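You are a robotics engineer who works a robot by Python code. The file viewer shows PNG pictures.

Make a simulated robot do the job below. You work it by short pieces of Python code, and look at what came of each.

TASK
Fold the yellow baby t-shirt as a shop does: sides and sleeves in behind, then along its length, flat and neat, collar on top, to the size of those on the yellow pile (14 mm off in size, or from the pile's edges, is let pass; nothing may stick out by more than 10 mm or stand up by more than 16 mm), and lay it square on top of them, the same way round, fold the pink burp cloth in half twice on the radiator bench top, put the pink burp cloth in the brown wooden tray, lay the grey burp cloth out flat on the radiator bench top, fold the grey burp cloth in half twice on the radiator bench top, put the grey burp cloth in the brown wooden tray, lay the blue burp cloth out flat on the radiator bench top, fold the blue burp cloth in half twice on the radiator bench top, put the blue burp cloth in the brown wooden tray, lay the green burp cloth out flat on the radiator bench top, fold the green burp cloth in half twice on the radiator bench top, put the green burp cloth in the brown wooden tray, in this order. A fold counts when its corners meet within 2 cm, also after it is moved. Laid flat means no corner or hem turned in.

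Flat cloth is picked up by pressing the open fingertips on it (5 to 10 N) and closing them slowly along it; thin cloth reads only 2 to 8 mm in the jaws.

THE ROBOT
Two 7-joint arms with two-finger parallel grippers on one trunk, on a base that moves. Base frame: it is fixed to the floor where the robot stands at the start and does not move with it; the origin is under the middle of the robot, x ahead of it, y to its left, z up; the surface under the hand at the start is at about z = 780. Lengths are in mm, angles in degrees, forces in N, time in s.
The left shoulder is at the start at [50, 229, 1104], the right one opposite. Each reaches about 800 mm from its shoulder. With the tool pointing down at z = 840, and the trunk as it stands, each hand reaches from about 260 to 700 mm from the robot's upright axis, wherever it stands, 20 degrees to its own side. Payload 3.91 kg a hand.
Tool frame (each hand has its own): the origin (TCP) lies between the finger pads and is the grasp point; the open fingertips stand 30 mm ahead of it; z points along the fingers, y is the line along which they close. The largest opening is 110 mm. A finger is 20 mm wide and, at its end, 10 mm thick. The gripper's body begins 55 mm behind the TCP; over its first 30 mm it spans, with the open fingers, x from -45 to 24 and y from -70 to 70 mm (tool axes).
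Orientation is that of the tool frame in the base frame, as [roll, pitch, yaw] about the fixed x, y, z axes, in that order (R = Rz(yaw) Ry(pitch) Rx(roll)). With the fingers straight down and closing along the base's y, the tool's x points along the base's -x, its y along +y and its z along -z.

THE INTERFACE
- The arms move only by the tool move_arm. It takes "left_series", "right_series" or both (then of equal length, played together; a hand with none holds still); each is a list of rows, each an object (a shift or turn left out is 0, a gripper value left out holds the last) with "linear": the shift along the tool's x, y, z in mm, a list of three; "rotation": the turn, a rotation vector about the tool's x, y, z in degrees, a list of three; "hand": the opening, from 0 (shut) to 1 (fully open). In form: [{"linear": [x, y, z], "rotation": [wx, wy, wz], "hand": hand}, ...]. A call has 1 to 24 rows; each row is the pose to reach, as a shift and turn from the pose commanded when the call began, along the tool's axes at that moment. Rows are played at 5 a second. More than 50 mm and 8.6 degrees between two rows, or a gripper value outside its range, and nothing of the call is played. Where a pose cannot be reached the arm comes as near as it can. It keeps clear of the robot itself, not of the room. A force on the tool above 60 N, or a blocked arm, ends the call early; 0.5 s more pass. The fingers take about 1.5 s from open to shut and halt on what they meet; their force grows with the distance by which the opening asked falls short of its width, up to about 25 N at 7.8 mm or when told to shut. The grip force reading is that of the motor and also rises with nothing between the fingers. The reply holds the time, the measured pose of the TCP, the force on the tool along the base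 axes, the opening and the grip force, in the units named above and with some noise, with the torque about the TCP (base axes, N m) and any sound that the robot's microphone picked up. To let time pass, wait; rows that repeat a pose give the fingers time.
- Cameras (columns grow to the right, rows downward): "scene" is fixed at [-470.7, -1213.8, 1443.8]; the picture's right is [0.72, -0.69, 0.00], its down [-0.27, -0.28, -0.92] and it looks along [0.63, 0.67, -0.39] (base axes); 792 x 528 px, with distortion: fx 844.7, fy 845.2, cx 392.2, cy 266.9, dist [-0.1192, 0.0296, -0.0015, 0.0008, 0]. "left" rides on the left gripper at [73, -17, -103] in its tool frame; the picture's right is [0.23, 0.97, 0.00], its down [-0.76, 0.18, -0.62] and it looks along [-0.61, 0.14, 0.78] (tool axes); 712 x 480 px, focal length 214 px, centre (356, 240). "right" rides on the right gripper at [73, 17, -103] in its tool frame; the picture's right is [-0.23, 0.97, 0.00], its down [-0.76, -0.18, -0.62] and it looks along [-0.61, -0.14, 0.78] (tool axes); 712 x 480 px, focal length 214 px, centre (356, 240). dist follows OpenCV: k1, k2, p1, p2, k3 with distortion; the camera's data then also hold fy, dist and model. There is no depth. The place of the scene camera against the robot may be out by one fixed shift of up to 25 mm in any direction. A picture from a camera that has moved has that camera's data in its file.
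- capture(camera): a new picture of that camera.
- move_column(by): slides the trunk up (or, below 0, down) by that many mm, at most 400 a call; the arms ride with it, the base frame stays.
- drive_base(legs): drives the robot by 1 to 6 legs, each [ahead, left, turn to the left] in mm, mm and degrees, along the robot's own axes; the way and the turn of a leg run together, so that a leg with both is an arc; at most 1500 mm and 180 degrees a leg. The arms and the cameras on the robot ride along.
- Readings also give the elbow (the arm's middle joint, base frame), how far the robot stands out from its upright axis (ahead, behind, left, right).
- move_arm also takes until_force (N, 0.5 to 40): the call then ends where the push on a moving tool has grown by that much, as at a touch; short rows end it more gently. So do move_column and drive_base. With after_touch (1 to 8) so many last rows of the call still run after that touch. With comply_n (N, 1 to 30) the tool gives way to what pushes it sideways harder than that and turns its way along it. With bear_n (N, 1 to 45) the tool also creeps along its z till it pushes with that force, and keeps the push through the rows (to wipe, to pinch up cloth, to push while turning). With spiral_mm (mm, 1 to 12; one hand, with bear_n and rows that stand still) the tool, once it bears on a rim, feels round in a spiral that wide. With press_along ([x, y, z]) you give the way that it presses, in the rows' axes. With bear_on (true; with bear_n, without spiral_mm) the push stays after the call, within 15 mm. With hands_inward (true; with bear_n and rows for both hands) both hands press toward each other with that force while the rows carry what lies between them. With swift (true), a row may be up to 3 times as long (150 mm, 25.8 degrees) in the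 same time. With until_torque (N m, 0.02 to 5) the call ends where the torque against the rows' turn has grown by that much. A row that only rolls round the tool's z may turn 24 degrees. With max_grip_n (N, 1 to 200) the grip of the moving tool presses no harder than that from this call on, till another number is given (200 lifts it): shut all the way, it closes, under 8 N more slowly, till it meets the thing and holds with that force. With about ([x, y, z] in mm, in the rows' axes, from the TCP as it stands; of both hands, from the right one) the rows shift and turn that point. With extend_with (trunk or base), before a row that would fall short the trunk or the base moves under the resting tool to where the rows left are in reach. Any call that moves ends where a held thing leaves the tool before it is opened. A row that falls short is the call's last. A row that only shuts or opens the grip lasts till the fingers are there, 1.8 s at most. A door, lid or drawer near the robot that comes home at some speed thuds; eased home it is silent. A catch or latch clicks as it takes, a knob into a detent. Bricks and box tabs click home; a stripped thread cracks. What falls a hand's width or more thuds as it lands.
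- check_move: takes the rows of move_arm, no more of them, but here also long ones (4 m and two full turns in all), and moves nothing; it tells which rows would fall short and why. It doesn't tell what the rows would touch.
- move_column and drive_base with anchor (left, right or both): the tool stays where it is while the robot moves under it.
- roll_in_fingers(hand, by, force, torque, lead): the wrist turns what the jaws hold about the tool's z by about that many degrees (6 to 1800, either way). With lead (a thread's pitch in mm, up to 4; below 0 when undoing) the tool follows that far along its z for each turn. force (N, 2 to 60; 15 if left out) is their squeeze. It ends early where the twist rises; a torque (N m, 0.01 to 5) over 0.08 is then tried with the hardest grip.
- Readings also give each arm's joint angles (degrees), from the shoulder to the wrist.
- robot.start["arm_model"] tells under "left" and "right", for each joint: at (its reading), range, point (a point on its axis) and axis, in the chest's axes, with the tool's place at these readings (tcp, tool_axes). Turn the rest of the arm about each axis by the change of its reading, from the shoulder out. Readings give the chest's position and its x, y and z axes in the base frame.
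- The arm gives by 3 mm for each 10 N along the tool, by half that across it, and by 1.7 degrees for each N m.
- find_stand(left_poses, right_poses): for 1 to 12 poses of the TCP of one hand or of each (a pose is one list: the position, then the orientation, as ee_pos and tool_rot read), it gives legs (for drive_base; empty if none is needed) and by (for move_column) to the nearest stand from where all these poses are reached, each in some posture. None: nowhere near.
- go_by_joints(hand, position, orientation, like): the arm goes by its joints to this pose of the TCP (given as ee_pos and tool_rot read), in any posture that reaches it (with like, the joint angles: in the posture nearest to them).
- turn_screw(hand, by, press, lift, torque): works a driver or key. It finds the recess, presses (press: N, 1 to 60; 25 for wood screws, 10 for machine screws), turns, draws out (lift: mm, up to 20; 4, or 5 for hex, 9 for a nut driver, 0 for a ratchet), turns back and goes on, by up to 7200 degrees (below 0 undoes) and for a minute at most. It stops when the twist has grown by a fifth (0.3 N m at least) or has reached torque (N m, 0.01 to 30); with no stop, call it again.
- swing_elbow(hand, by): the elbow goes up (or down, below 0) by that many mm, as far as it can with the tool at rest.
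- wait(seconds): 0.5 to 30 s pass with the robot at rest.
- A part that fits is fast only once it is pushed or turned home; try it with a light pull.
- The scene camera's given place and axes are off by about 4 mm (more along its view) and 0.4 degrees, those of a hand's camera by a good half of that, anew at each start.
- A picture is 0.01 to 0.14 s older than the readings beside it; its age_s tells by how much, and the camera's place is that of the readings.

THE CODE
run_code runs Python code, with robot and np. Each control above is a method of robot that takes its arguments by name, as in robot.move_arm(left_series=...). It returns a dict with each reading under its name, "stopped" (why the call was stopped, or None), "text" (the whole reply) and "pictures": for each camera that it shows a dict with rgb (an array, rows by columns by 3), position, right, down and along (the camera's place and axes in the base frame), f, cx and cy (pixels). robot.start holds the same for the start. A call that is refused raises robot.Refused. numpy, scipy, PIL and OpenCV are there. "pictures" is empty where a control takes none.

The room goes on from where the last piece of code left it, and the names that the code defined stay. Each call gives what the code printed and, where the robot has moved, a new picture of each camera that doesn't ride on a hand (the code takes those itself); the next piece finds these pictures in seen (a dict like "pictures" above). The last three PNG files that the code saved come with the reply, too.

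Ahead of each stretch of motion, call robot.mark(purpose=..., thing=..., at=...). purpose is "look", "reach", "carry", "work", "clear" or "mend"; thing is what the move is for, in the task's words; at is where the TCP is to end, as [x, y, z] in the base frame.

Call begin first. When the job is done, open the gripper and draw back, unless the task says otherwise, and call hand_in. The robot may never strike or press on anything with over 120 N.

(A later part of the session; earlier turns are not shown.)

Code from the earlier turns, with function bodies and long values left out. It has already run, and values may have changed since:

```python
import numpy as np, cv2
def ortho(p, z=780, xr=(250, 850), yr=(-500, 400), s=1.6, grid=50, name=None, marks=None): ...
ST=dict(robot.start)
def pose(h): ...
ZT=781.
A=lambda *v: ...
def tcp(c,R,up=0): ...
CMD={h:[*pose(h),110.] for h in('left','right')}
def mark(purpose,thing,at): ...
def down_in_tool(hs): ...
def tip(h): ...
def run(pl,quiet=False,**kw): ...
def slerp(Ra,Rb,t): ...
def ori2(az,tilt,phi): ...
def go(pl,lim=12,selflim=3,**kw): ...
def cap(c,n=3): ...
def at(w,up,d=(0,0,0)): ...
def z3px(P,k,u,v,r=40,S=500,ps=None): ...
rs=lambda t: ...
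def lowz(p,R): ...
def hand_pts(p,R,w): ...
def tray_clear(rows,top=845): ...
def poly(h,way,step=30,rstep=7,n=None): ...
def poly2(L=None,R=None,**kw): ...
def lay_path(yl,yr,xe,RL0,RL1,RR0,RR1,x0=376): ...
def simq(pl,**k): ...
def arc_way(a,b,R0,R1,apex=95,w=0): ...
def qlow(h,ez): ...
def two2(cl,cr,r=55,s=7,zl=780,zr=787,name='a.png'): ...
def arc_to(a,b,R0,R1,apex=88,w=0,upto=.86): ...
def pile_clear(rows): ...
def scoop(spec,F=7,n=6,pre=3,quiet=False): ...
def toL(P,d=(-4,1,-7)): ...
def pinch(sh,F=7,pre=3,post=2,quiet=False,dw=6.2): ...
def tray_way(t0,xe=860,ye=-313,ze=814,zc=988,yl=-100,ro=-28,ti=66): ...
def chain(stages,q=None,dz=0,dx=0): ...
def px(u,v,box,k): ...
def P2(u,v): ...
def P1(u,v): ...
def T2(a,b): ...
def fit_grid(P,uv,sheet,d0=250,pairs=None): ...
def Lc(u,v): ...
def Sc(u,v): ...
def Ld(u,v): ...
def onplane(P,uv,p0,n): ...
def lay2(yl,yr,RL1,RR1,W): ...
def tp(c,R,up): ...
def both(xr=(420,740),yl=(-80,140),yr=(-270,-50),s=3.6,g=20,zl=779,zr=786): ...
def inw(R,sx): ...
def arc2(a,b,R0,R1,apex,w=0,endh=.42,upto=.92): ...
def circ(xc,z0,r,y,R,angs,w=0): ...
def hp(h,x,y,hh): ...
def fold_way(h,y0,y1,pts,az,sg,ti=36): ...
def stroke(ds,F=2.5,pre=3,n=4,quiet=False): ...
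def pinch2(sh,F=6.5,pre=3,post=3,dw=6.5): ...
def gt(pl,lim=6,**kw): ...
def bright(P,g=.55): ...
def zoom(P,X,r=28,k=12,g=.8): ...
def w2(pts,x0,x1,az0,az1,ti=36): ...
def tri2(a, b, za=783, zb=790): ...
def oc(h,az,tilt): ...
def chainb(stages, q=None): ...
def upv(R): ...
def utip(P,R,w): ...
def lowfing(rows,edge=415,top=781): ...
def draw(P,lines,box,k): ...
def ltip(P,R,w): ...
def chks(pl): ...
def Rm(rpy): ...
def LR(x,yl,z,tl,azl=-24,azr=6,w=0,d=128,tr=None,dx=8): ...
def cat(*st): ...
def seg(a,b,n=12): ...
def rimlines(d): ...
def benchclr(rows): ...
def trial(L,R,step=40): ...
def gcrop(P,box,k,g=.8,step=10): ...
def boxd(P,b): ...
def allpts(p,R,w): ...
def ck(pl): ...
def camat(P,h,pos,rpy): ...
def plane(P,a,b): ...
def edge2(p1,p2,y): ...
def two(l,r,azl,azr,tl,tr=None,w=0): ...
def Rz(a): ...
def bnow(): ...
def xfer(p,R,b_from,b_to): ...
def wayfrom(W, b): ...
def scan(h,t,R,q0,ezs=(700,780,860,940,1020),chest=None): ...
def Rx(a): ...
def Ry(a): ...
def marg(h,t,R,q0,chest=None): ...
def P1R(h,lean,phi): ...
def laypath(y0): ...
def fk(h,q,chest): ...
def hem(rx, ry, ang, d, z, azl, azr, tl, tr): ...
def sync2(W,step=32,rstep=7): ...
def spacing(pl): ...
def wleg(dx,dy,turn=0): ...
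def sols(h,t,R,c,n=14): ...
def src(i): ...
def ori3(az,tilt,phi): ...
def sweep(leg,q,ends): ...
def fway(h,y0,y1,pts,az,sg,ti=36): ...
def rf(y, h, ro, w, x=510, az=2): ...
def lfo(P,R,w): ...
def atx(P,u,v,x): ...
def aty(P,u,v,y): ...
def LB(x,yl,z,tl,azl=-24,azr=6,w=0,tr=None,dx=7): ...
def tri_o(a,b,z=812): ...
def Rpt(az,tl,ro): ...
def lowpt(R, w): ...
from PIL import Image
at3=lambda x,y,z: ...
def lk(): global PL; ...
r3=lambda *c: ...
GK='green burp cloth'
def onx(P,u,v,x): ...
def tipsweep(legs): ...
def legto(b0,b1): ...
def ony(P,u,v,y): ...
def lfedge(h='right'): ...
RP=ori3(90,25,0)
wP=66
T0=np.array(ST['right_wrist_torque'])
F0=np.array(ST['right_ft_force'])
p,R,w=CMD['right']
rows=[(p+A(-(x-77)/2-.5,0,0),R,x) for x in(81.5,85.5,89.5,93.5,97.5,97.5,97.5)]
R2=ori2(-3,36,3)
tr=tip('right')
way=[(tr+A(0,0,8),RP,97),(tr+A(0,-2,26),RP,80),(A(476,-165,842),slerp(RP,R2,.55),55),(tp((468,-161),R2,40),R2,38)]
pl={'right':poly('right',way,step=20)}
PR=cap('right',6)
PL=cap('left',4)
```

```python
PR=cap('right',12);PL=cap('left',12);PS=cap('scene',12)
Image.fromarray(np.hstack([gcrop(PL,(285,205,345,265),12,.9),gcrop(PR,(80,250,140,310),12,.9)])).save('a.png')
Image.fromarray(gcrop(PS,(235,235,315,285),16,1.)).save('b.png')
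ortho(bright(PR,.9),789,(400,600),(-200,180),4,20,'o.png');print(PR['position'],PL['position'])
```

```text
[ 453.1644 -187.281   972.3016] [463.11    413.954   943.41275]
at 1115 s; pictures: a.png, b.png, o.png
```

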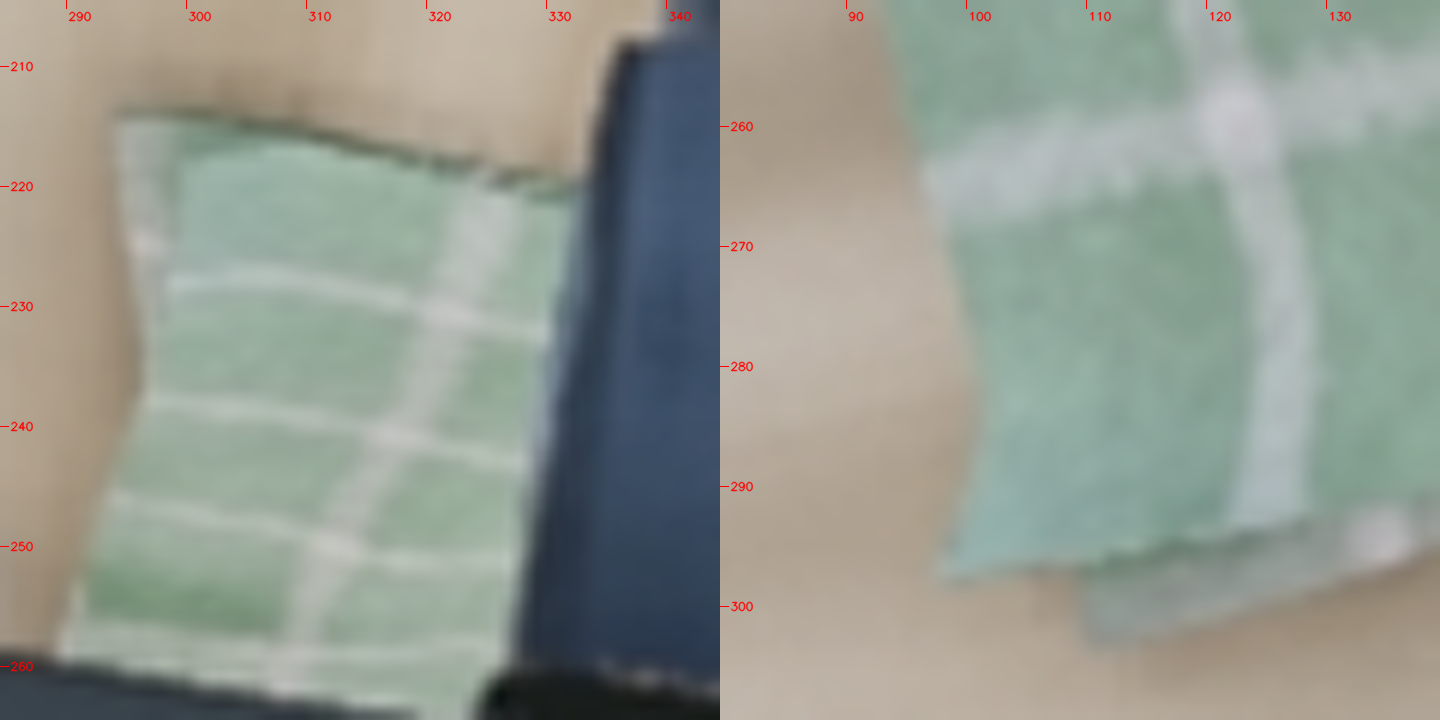

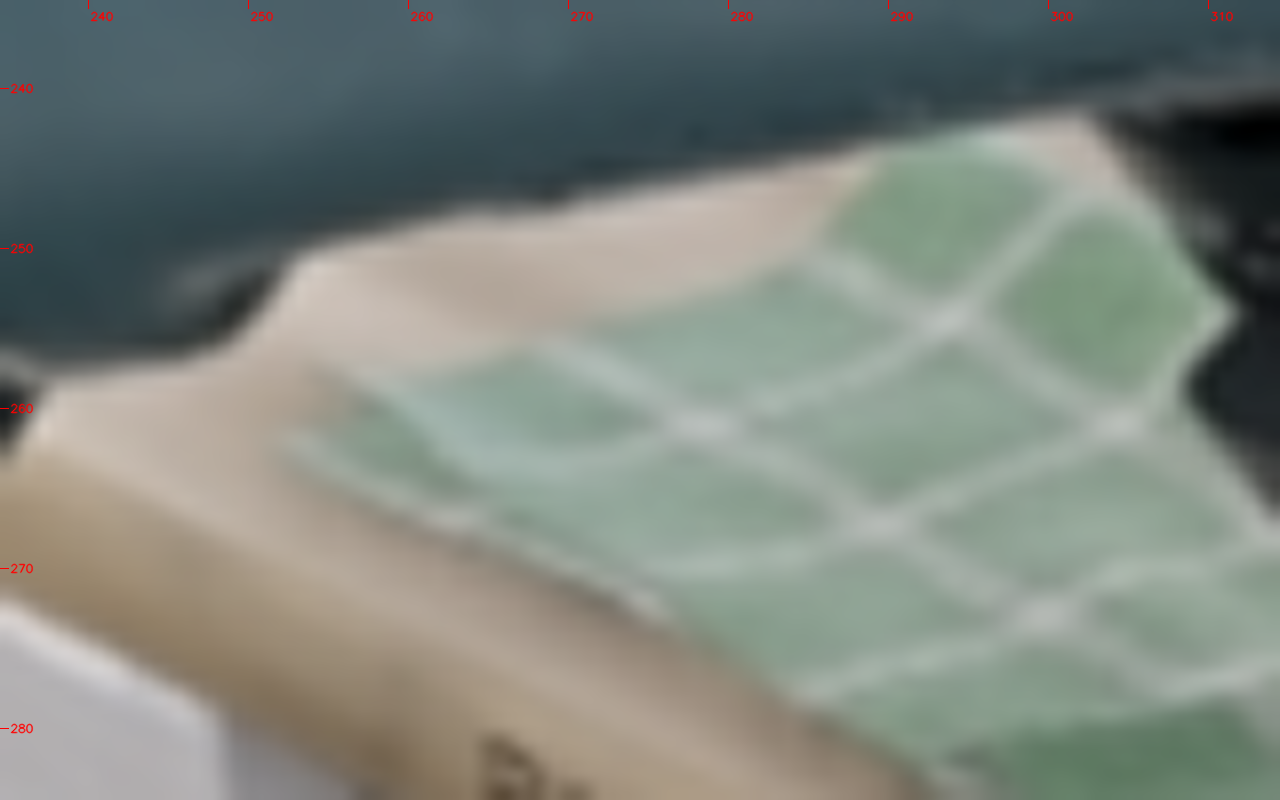

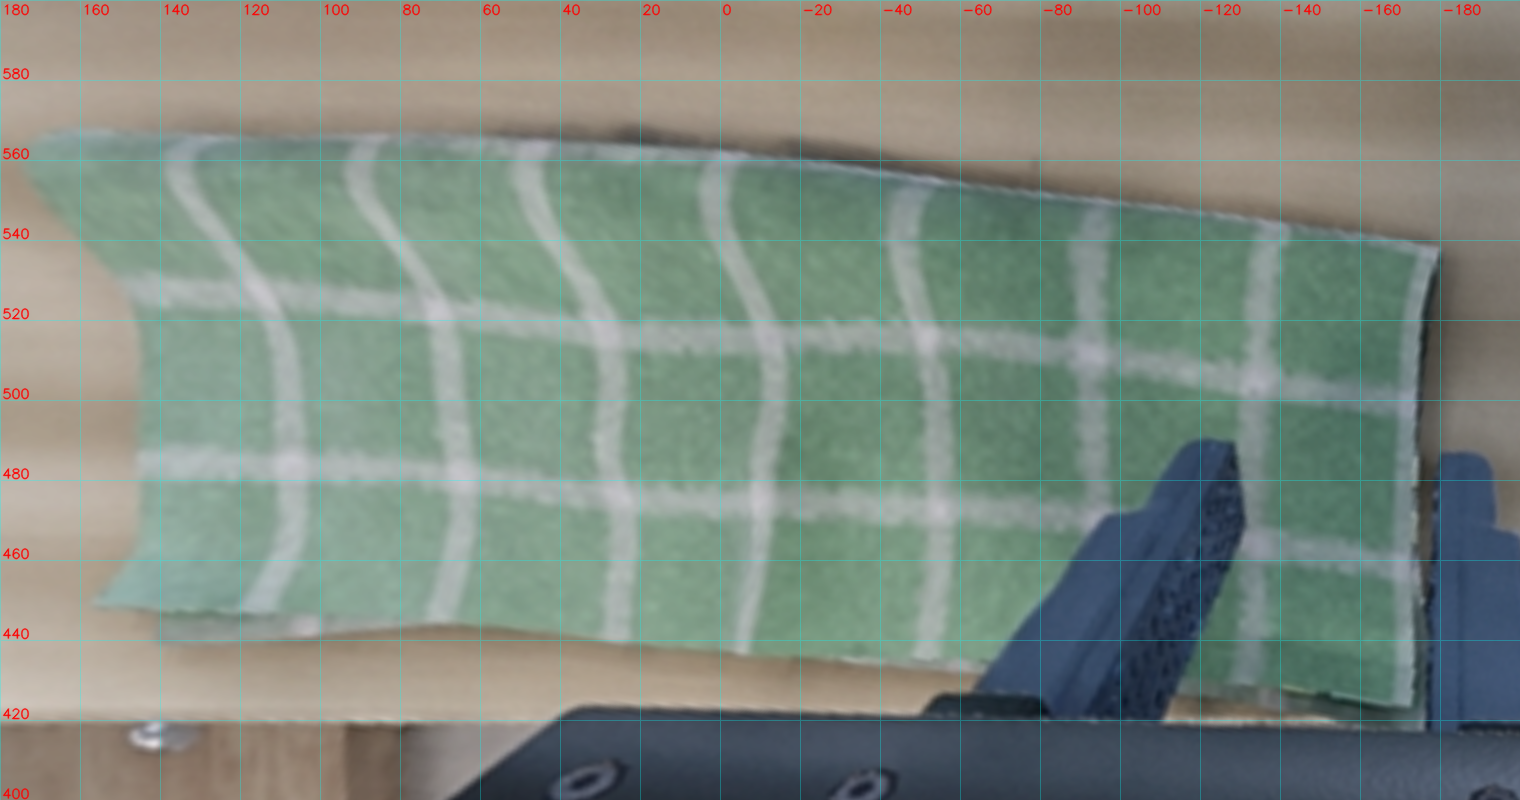

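```python
c=(466,-163.5)
pts=[(-145,10,2),(-141,30,1),(-124,70,-2),(-88,102,-6),(-40,119,-10),(16,111,-14),(64,84,-18),(95,48,-20),(109,22,-20)]
print(ck(poly2(R=[(tp(c,R2,8),R2,38)]+w2(pts,472,493,-3,3),step=30)))
mark('reach',GK,tcp((467,-147.5),R2,5))
go({'right':poly('right',[(tp(c,R2,18),R2,38),(tp(c,R2,8),R2,38)],step=14)},quiet=True)
PR=cap('right',4);a=ortho(bright(PR,.9),788,(410,560),(-210,-110),6,10)
pinch2({'right':A(1,16,0)},F=6.5,post=4)
PR=cap('right',4);b=ortho(bright(PR,.9),788,(410,560),(-210,-110),6,10)
Image.fromarray(np.hstack([a,b])).save('o.png');print(tip('right'))
PS=cap('scene',4);Image.fromarray(gcrop(PS,(310,265,410,325),12,1.)).save('b.png')
```

```text
every row is in reach
{'right': (186, 'cam', 'bar'), 'self': (348, 'upper', 'upper')}
  reply: ['stops so far: 3']
  reply: ['stops so far: 3']
right contact z 785.6 w 
t 1118.9 stopped None base [36.1, 26.2, -0.4] chest [36.4, 22.8, 1023.8]
  left [487.5, 306.9, 878.3] [179.7, 24.7, 94.2] F [0.2, -0.2, 0.0] w 0.0 g 19.3 elb [237.0, 503.1, 919.9] q [50, 56, -30, 102, -87, 102, 131] err [-1.6 -0.7  1.1]
  right [456.8, -149.2, 814.4] [-175.7, -36.3, -5.9] F [-0.5, -2.4, 6.4] w 9.0 g 25.2 elb [296.1, -431.1, 1067.0] q [104, 50, -119, 135, 45, -71, -78] err [0. 0. 0.]
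[ 474.64780459 -148.78305065  790.29020895]
at 1119 s; pictures: scene, o.png, b.png
```

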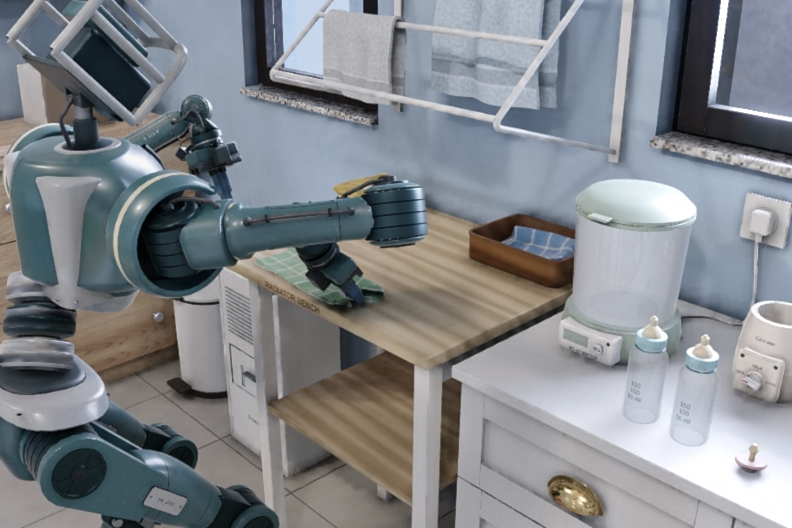

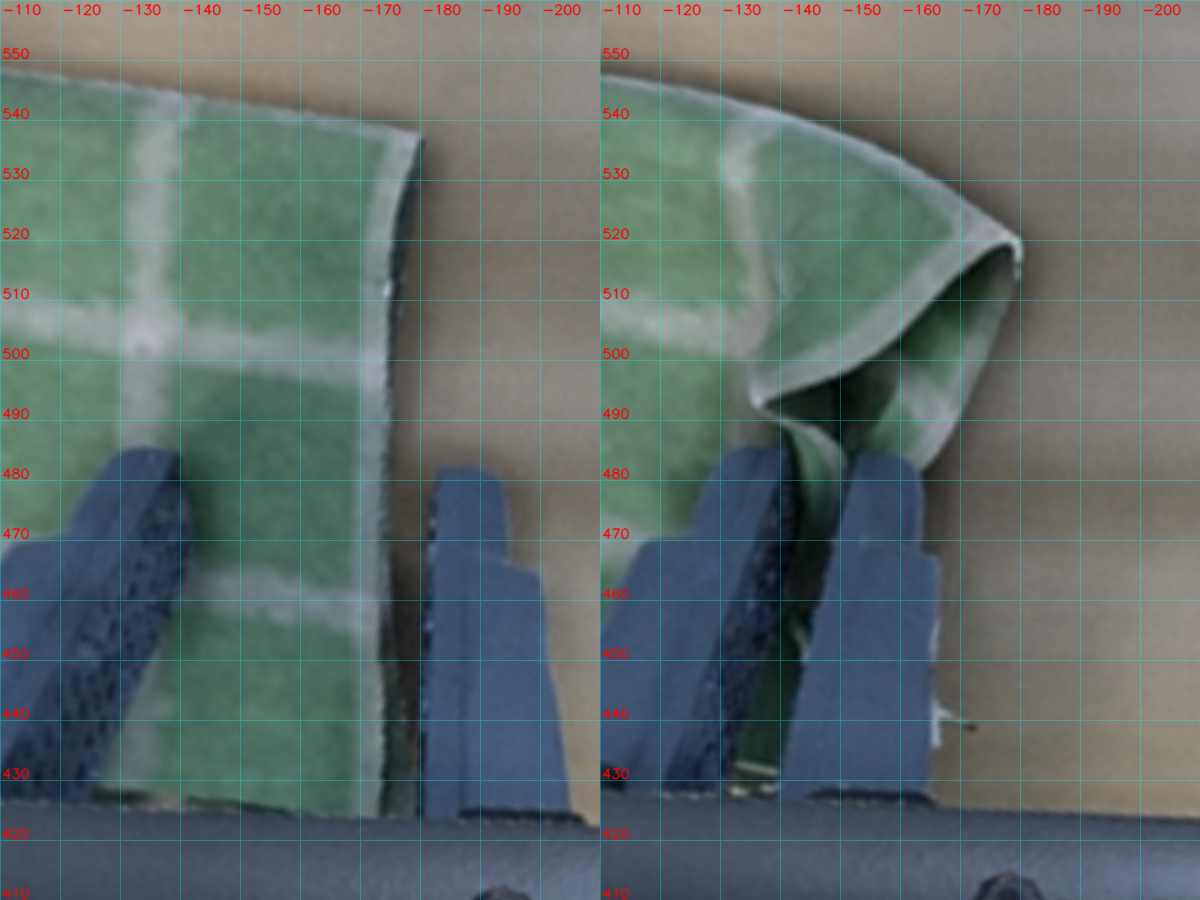

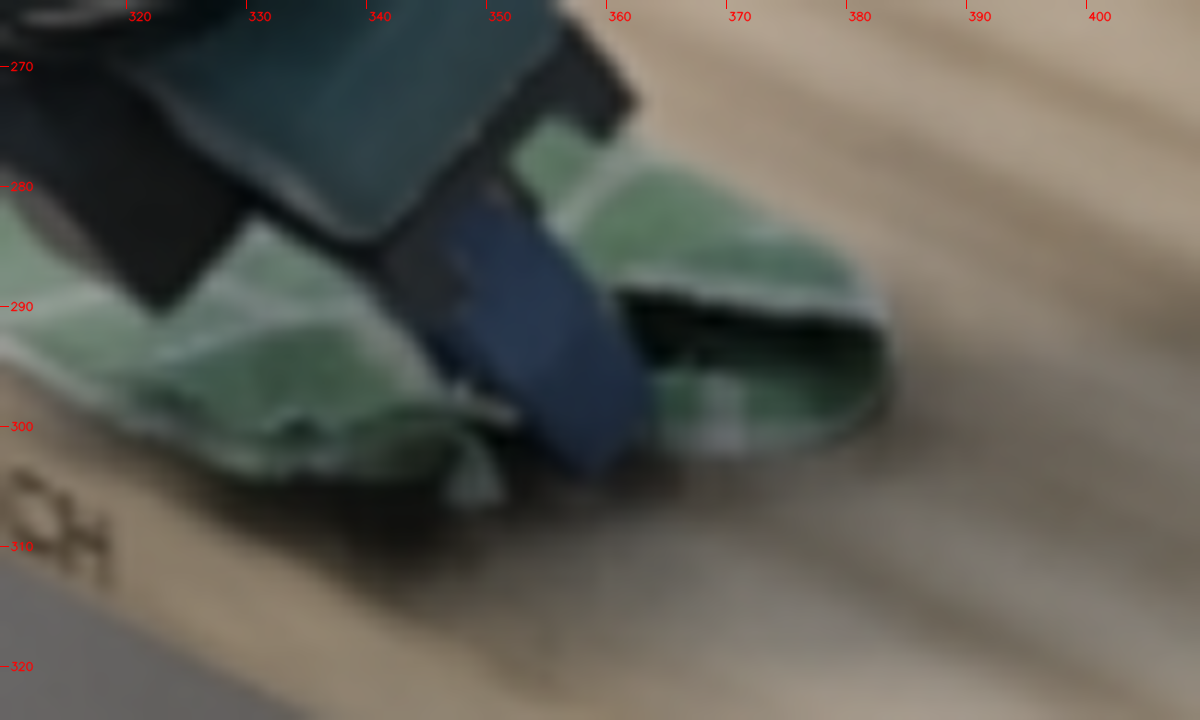

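```python
W=w2([(-148,10,2),(-144,30,1),(-127,70,-2)],474.5,478,-3,-3)
mark('work',GK,W[-1][0]-30*W[-1][1][:,2])
go({'right':poly('right',W,step=17)})
PR=cap('right',4);PS=cap('scene',6)
Image.fromarray(gcrop(PR,(60,100,460,330),4,.9,20)).save('a.png')
Image.fromarray(gcrop(PS,(240,215,420,325),8,1.)).save('b.png')
```

```text
{'right': (146, 'cam', 'bar'), 'self': (327, 'body', 'body')}
  reply: ['stops so far: 3']
t 1120.4 stopped None base [36.1, 26.2, -0.4] chest [36.7, 22.7, 1023.8]
  left [487.8, 306.8, 878.3] [179.7, 24.7, 94.2] F [0.4, -0.2, 0.1] w 0.0 g 19.5 elb [237.0, 503.1, 919.9] q [50, 56, -30, 102, -87, 102, 131] err [-1.3 -0.8  1.1]
  right [460.4, -124.1, 880.7] [177.1, -35.7, -1.0] F [0.2, -0.8, 0.1] w 3.2 g 25.1 elb [312.1, -399.9, 1112.0] q [113, 42, -112, 133, 62, -79, -83] err [0. 0. 0.]
[(128, 'wrist', 'lstrut'), (148, 'cam', 'bar')] (328, 'body', 'body')
at 1120 s; pictures: scene, a.png, b.png
```

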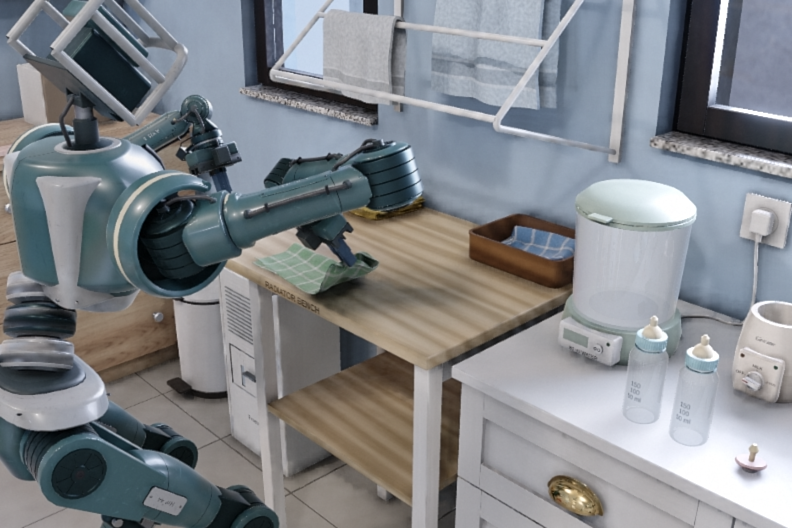

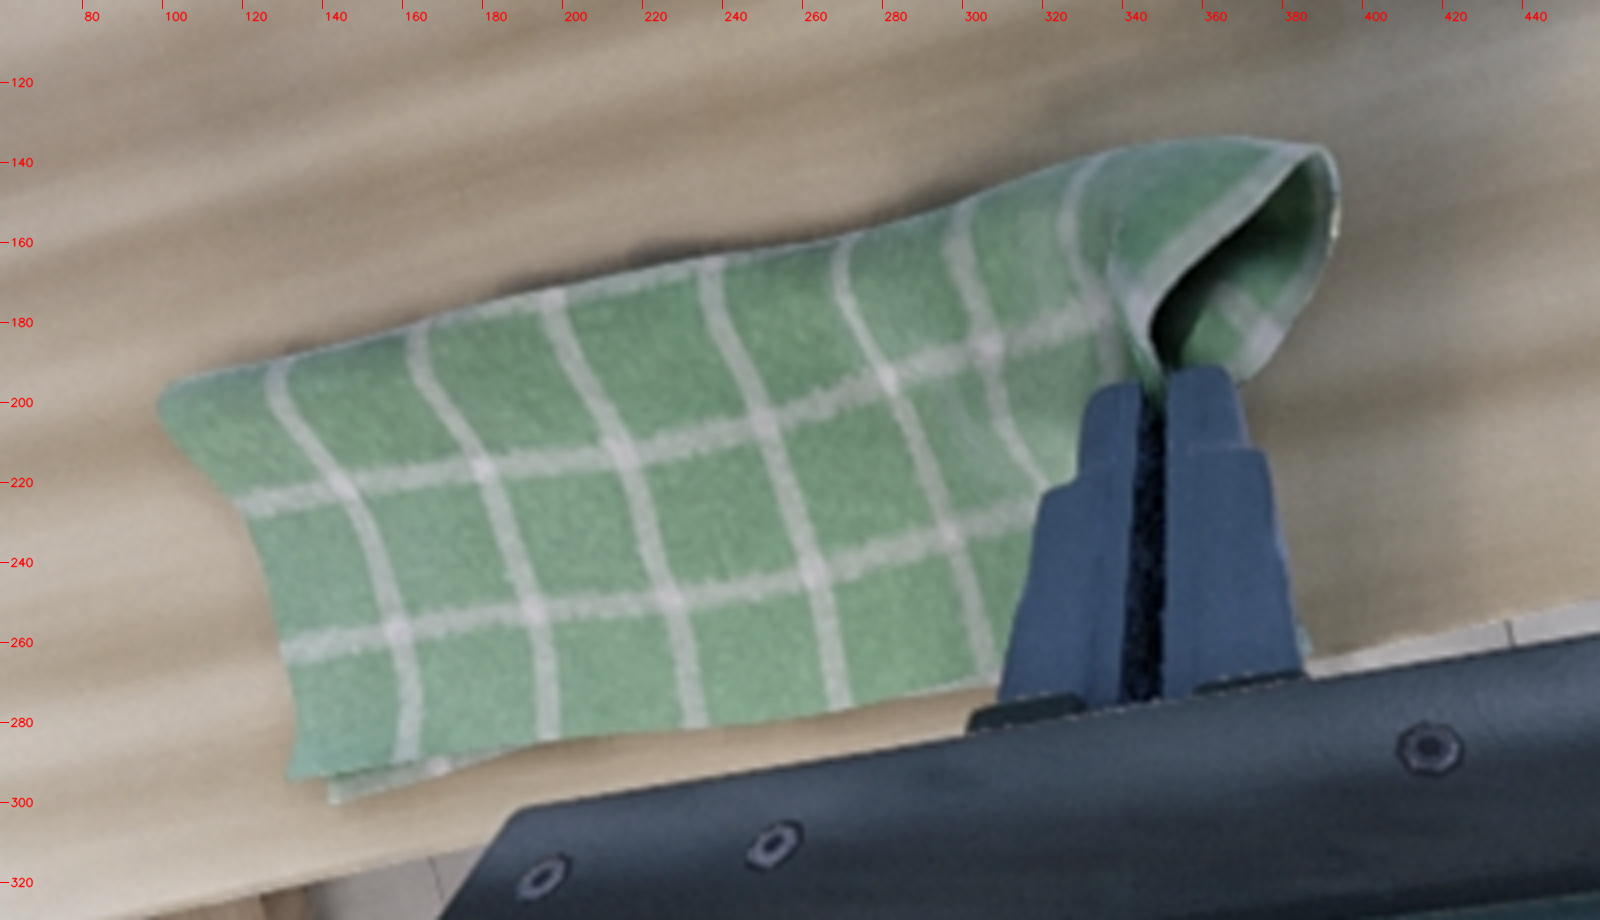

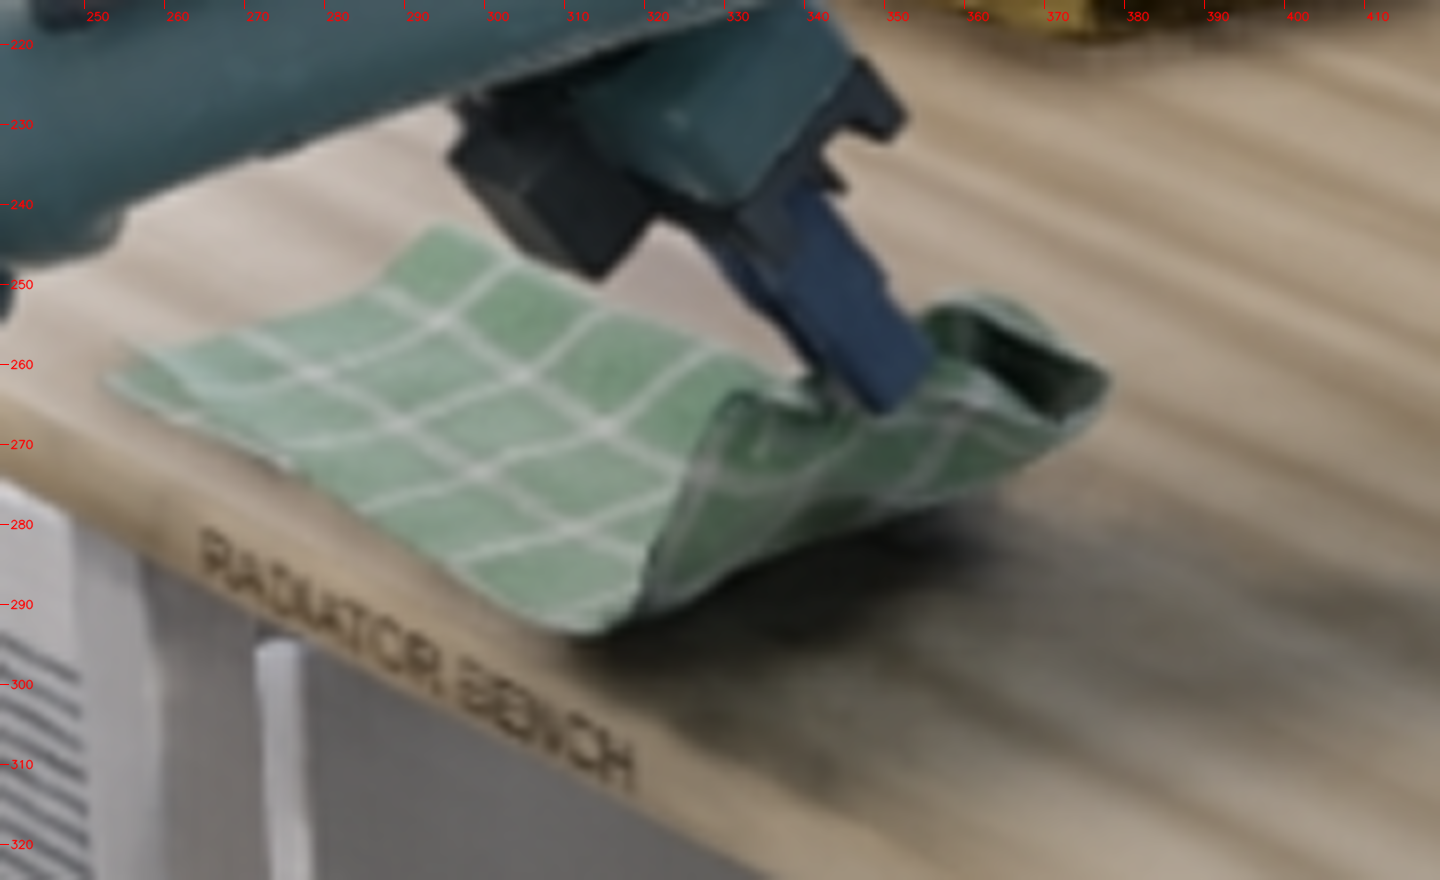

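```python
pts=[(-88,101,-6),(-40,118,-10),(16,111,-14),(62,85,-18),(92,50,-20),(105,24,-20)]
W=w2(pts,482,497,-2,3)
pl=poly2(L=[(A(490,290,850),ori3(-86,22,0),84)],R=W,step=22)
mark('work',GK,W[-1][0]-30*W[-1][1][:,2]);go(pl,selflim=15)
PR=cap('right',5);PL=cap('left',5);PS=cap('scene',6)
Image.fromarray(np.hstack([gcrop(PL,(270,150,430,280),5,.9,20),gcrop(PR,(270,140,500,290),650/150,.9,20)[:650]])).save('a.png')
Image.fromarray(gcrop(PS,(230,205,390,305),9,1.)).save('b.png')
both((400,620),(0,180),(-40,180),3.5,10,779,789);print(tip('right'))
```

```text
{'left': (117, 'wrist', 'lstrut'), 'right': (108, 'cam', 'bar'), 'self': (81, 'fing', 'body')}
  reply: ['stops so far: 3']
t 1123.7 stopped None base [36.1, 26.2, -0.4] chest [36.6, 22.8, 1024.2]
  left [488.0, 301.4, 878.6] [179.9, 21.7, 94.3] F [0.3, -0.1, 0.2] w 83.5 g 0.1 elb [244.0, 501.0, 925.3] q [53, 56, -34, 102, -89, 103, 133] err [-1.2  0.2  0.8]
  right [478.4, 112.7, 837.3] [155.9, -33.6, 16.9] F [0.5, -0.6, 0.7] w 3.2 g 25.3 elb [374.2, -116.7, 1098.8] q [106, -13, -112, 90, 72, -88, -85] err [-0.6  0.3  0.5]
[(115, 'wrist', 'lstrut'), (138, 'elbow', 'bar')] (81, 'fing', 'body')
[497. 105. 814.]
at 1124 s; pictures: scene, a.png, b.png, o.png
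```

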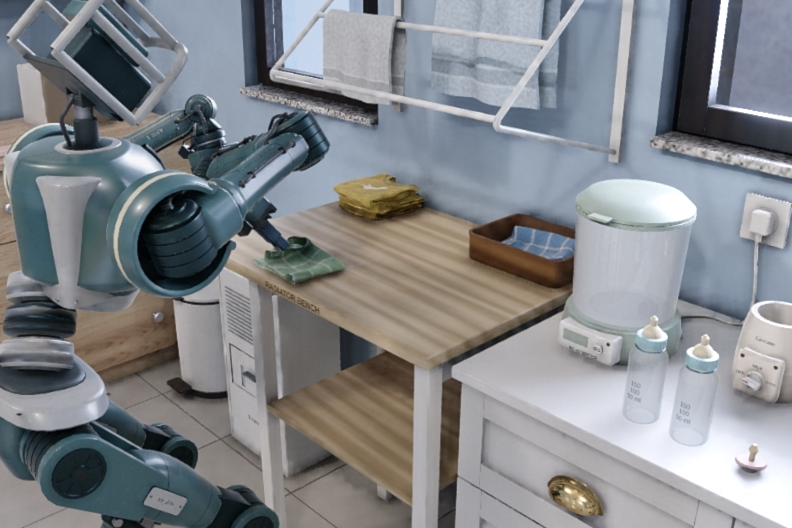

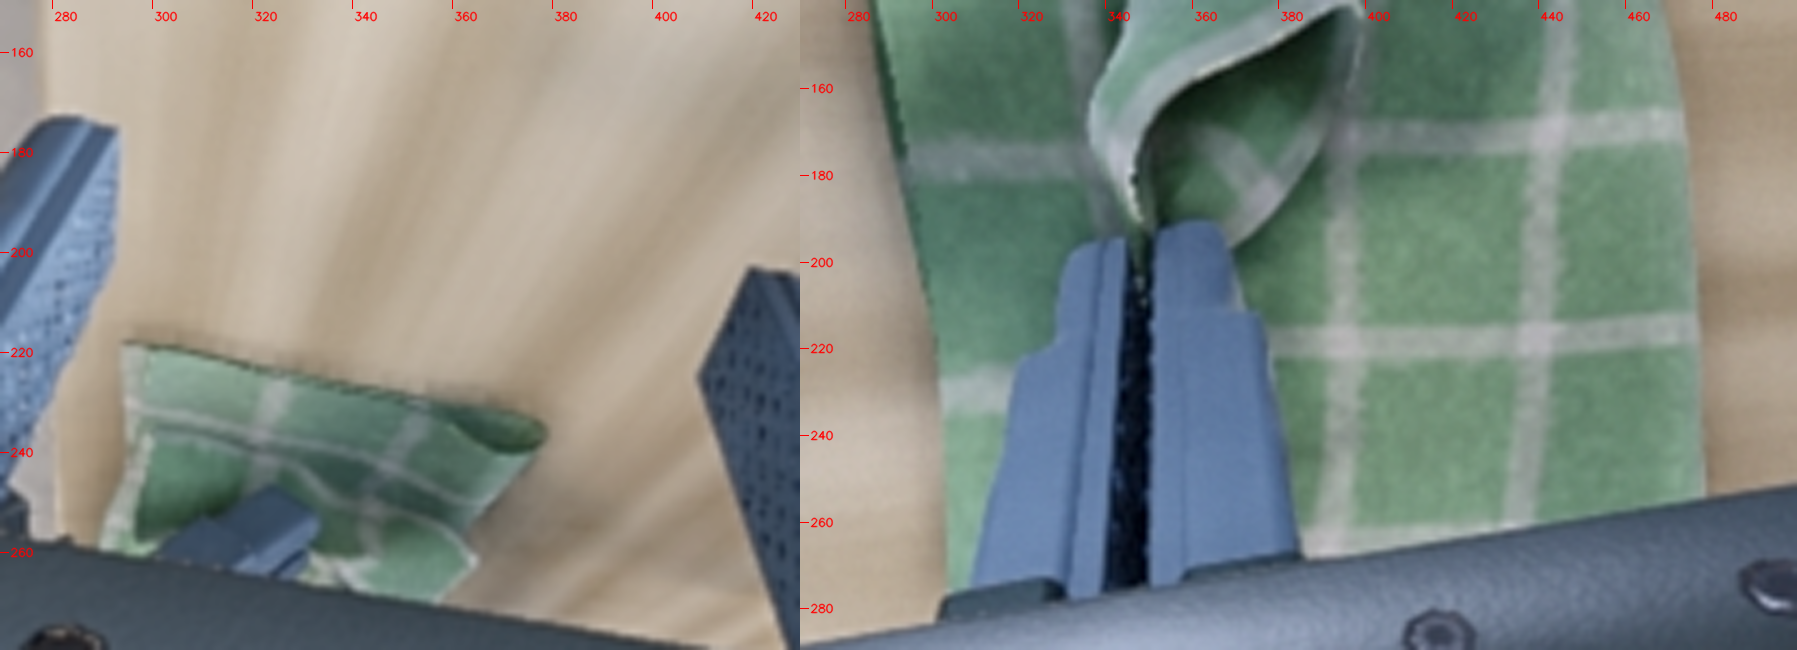

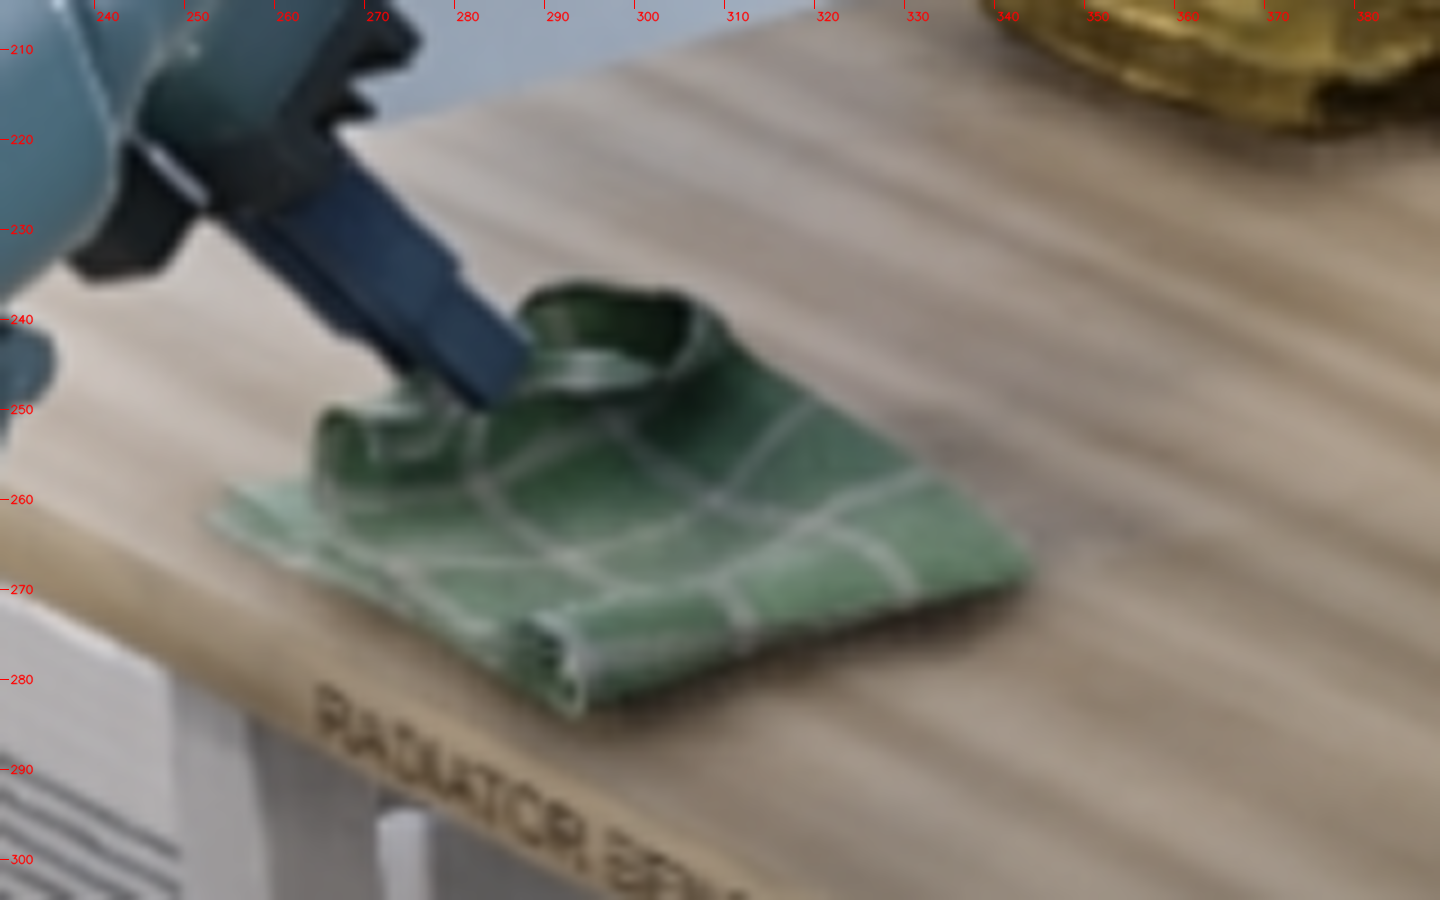

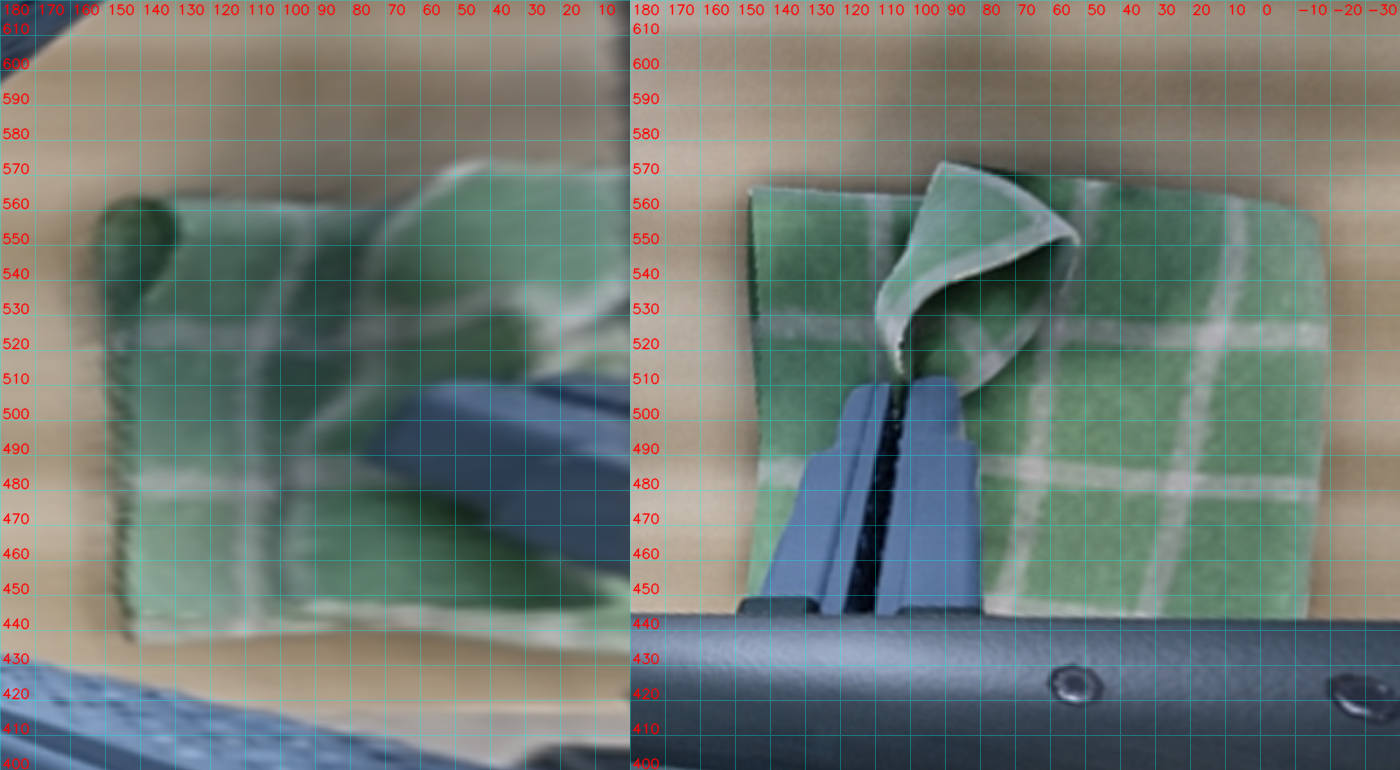

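```python
R=ori2(3,36,-21);t0=hp('right',497,110,11)
rows=poly('right',[(t0,R,0)],step=5);p=rows[-1][0]
rows+=[(p+A(0,5,2),R,13),(p+A(0,11,5),R,24),(p+A(0,17,9),R,30),(p+A(0,21,17),R,30)]
sv=list(CMD['right']);CMD['right']=list(rows[-1]);t=tip('right')
rows+=poly('right',[(t+A(-3,-1,14),ori2(3,34,-13),34),(A(484,108,845),ori2(3,30,-3),56)],step=14);CMD['right']=sv
mark('clear',GK,rows[-1][0]);go({'right':rows},selflim=15)
PR=cap('right',6);PL=cap('left',6);PS=cap('scene',8)
Image.fromarray(np.hstack([gcrop(PL,(280,190,400,280),7,.9,20),gcrop(PR,(280,130,480,290),630/160,.9,20)[:630]])).save('a.png')
Image.fromarray(gcrop(PS,(240,225,360,295),12,1.)).save('b.png')
both((410,590),(20,180),(-30,180),4,10,781,792);print(tip('right'))
```

```text
{'right': (127, 'elbow', 'bar'), 'self': (57, 'fing', 'body')}
  reply: ['stops so far: 3']
t 1126.5 stopped None base [36.1, 26.2, -0.4] chest [36.9, 23.0, 1023.1]
  left [488.1, 301.4, 878.6] [179.9, 21.8, 94.3] F [0.4, -0.2, 0.3] w 83.5 g 0.0 elb [244.0, 501.0, 925.3] q [53, 56, -34, 102, -89, 103, 133] err [-1.1  0.2  0.8]
  right [468.8, 108.7, 871.9] [176.6, -30.2, 4.4] F [0.3, -0.6, 0.2] w 55.8 g 0.0 elb [382.8, -179.1, 1109.9] q [107, -2, -103, 98, 75, -81, -81] err [-0.1  0.1  1. ]
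[(115, 'wrist', 'lstrut'), (127, 'elbow', 'bar')] (91, 'body', 'body')
[484. 108. 845.]
at 1126 s; pictures: scene, a.png, b.png, o.png
```

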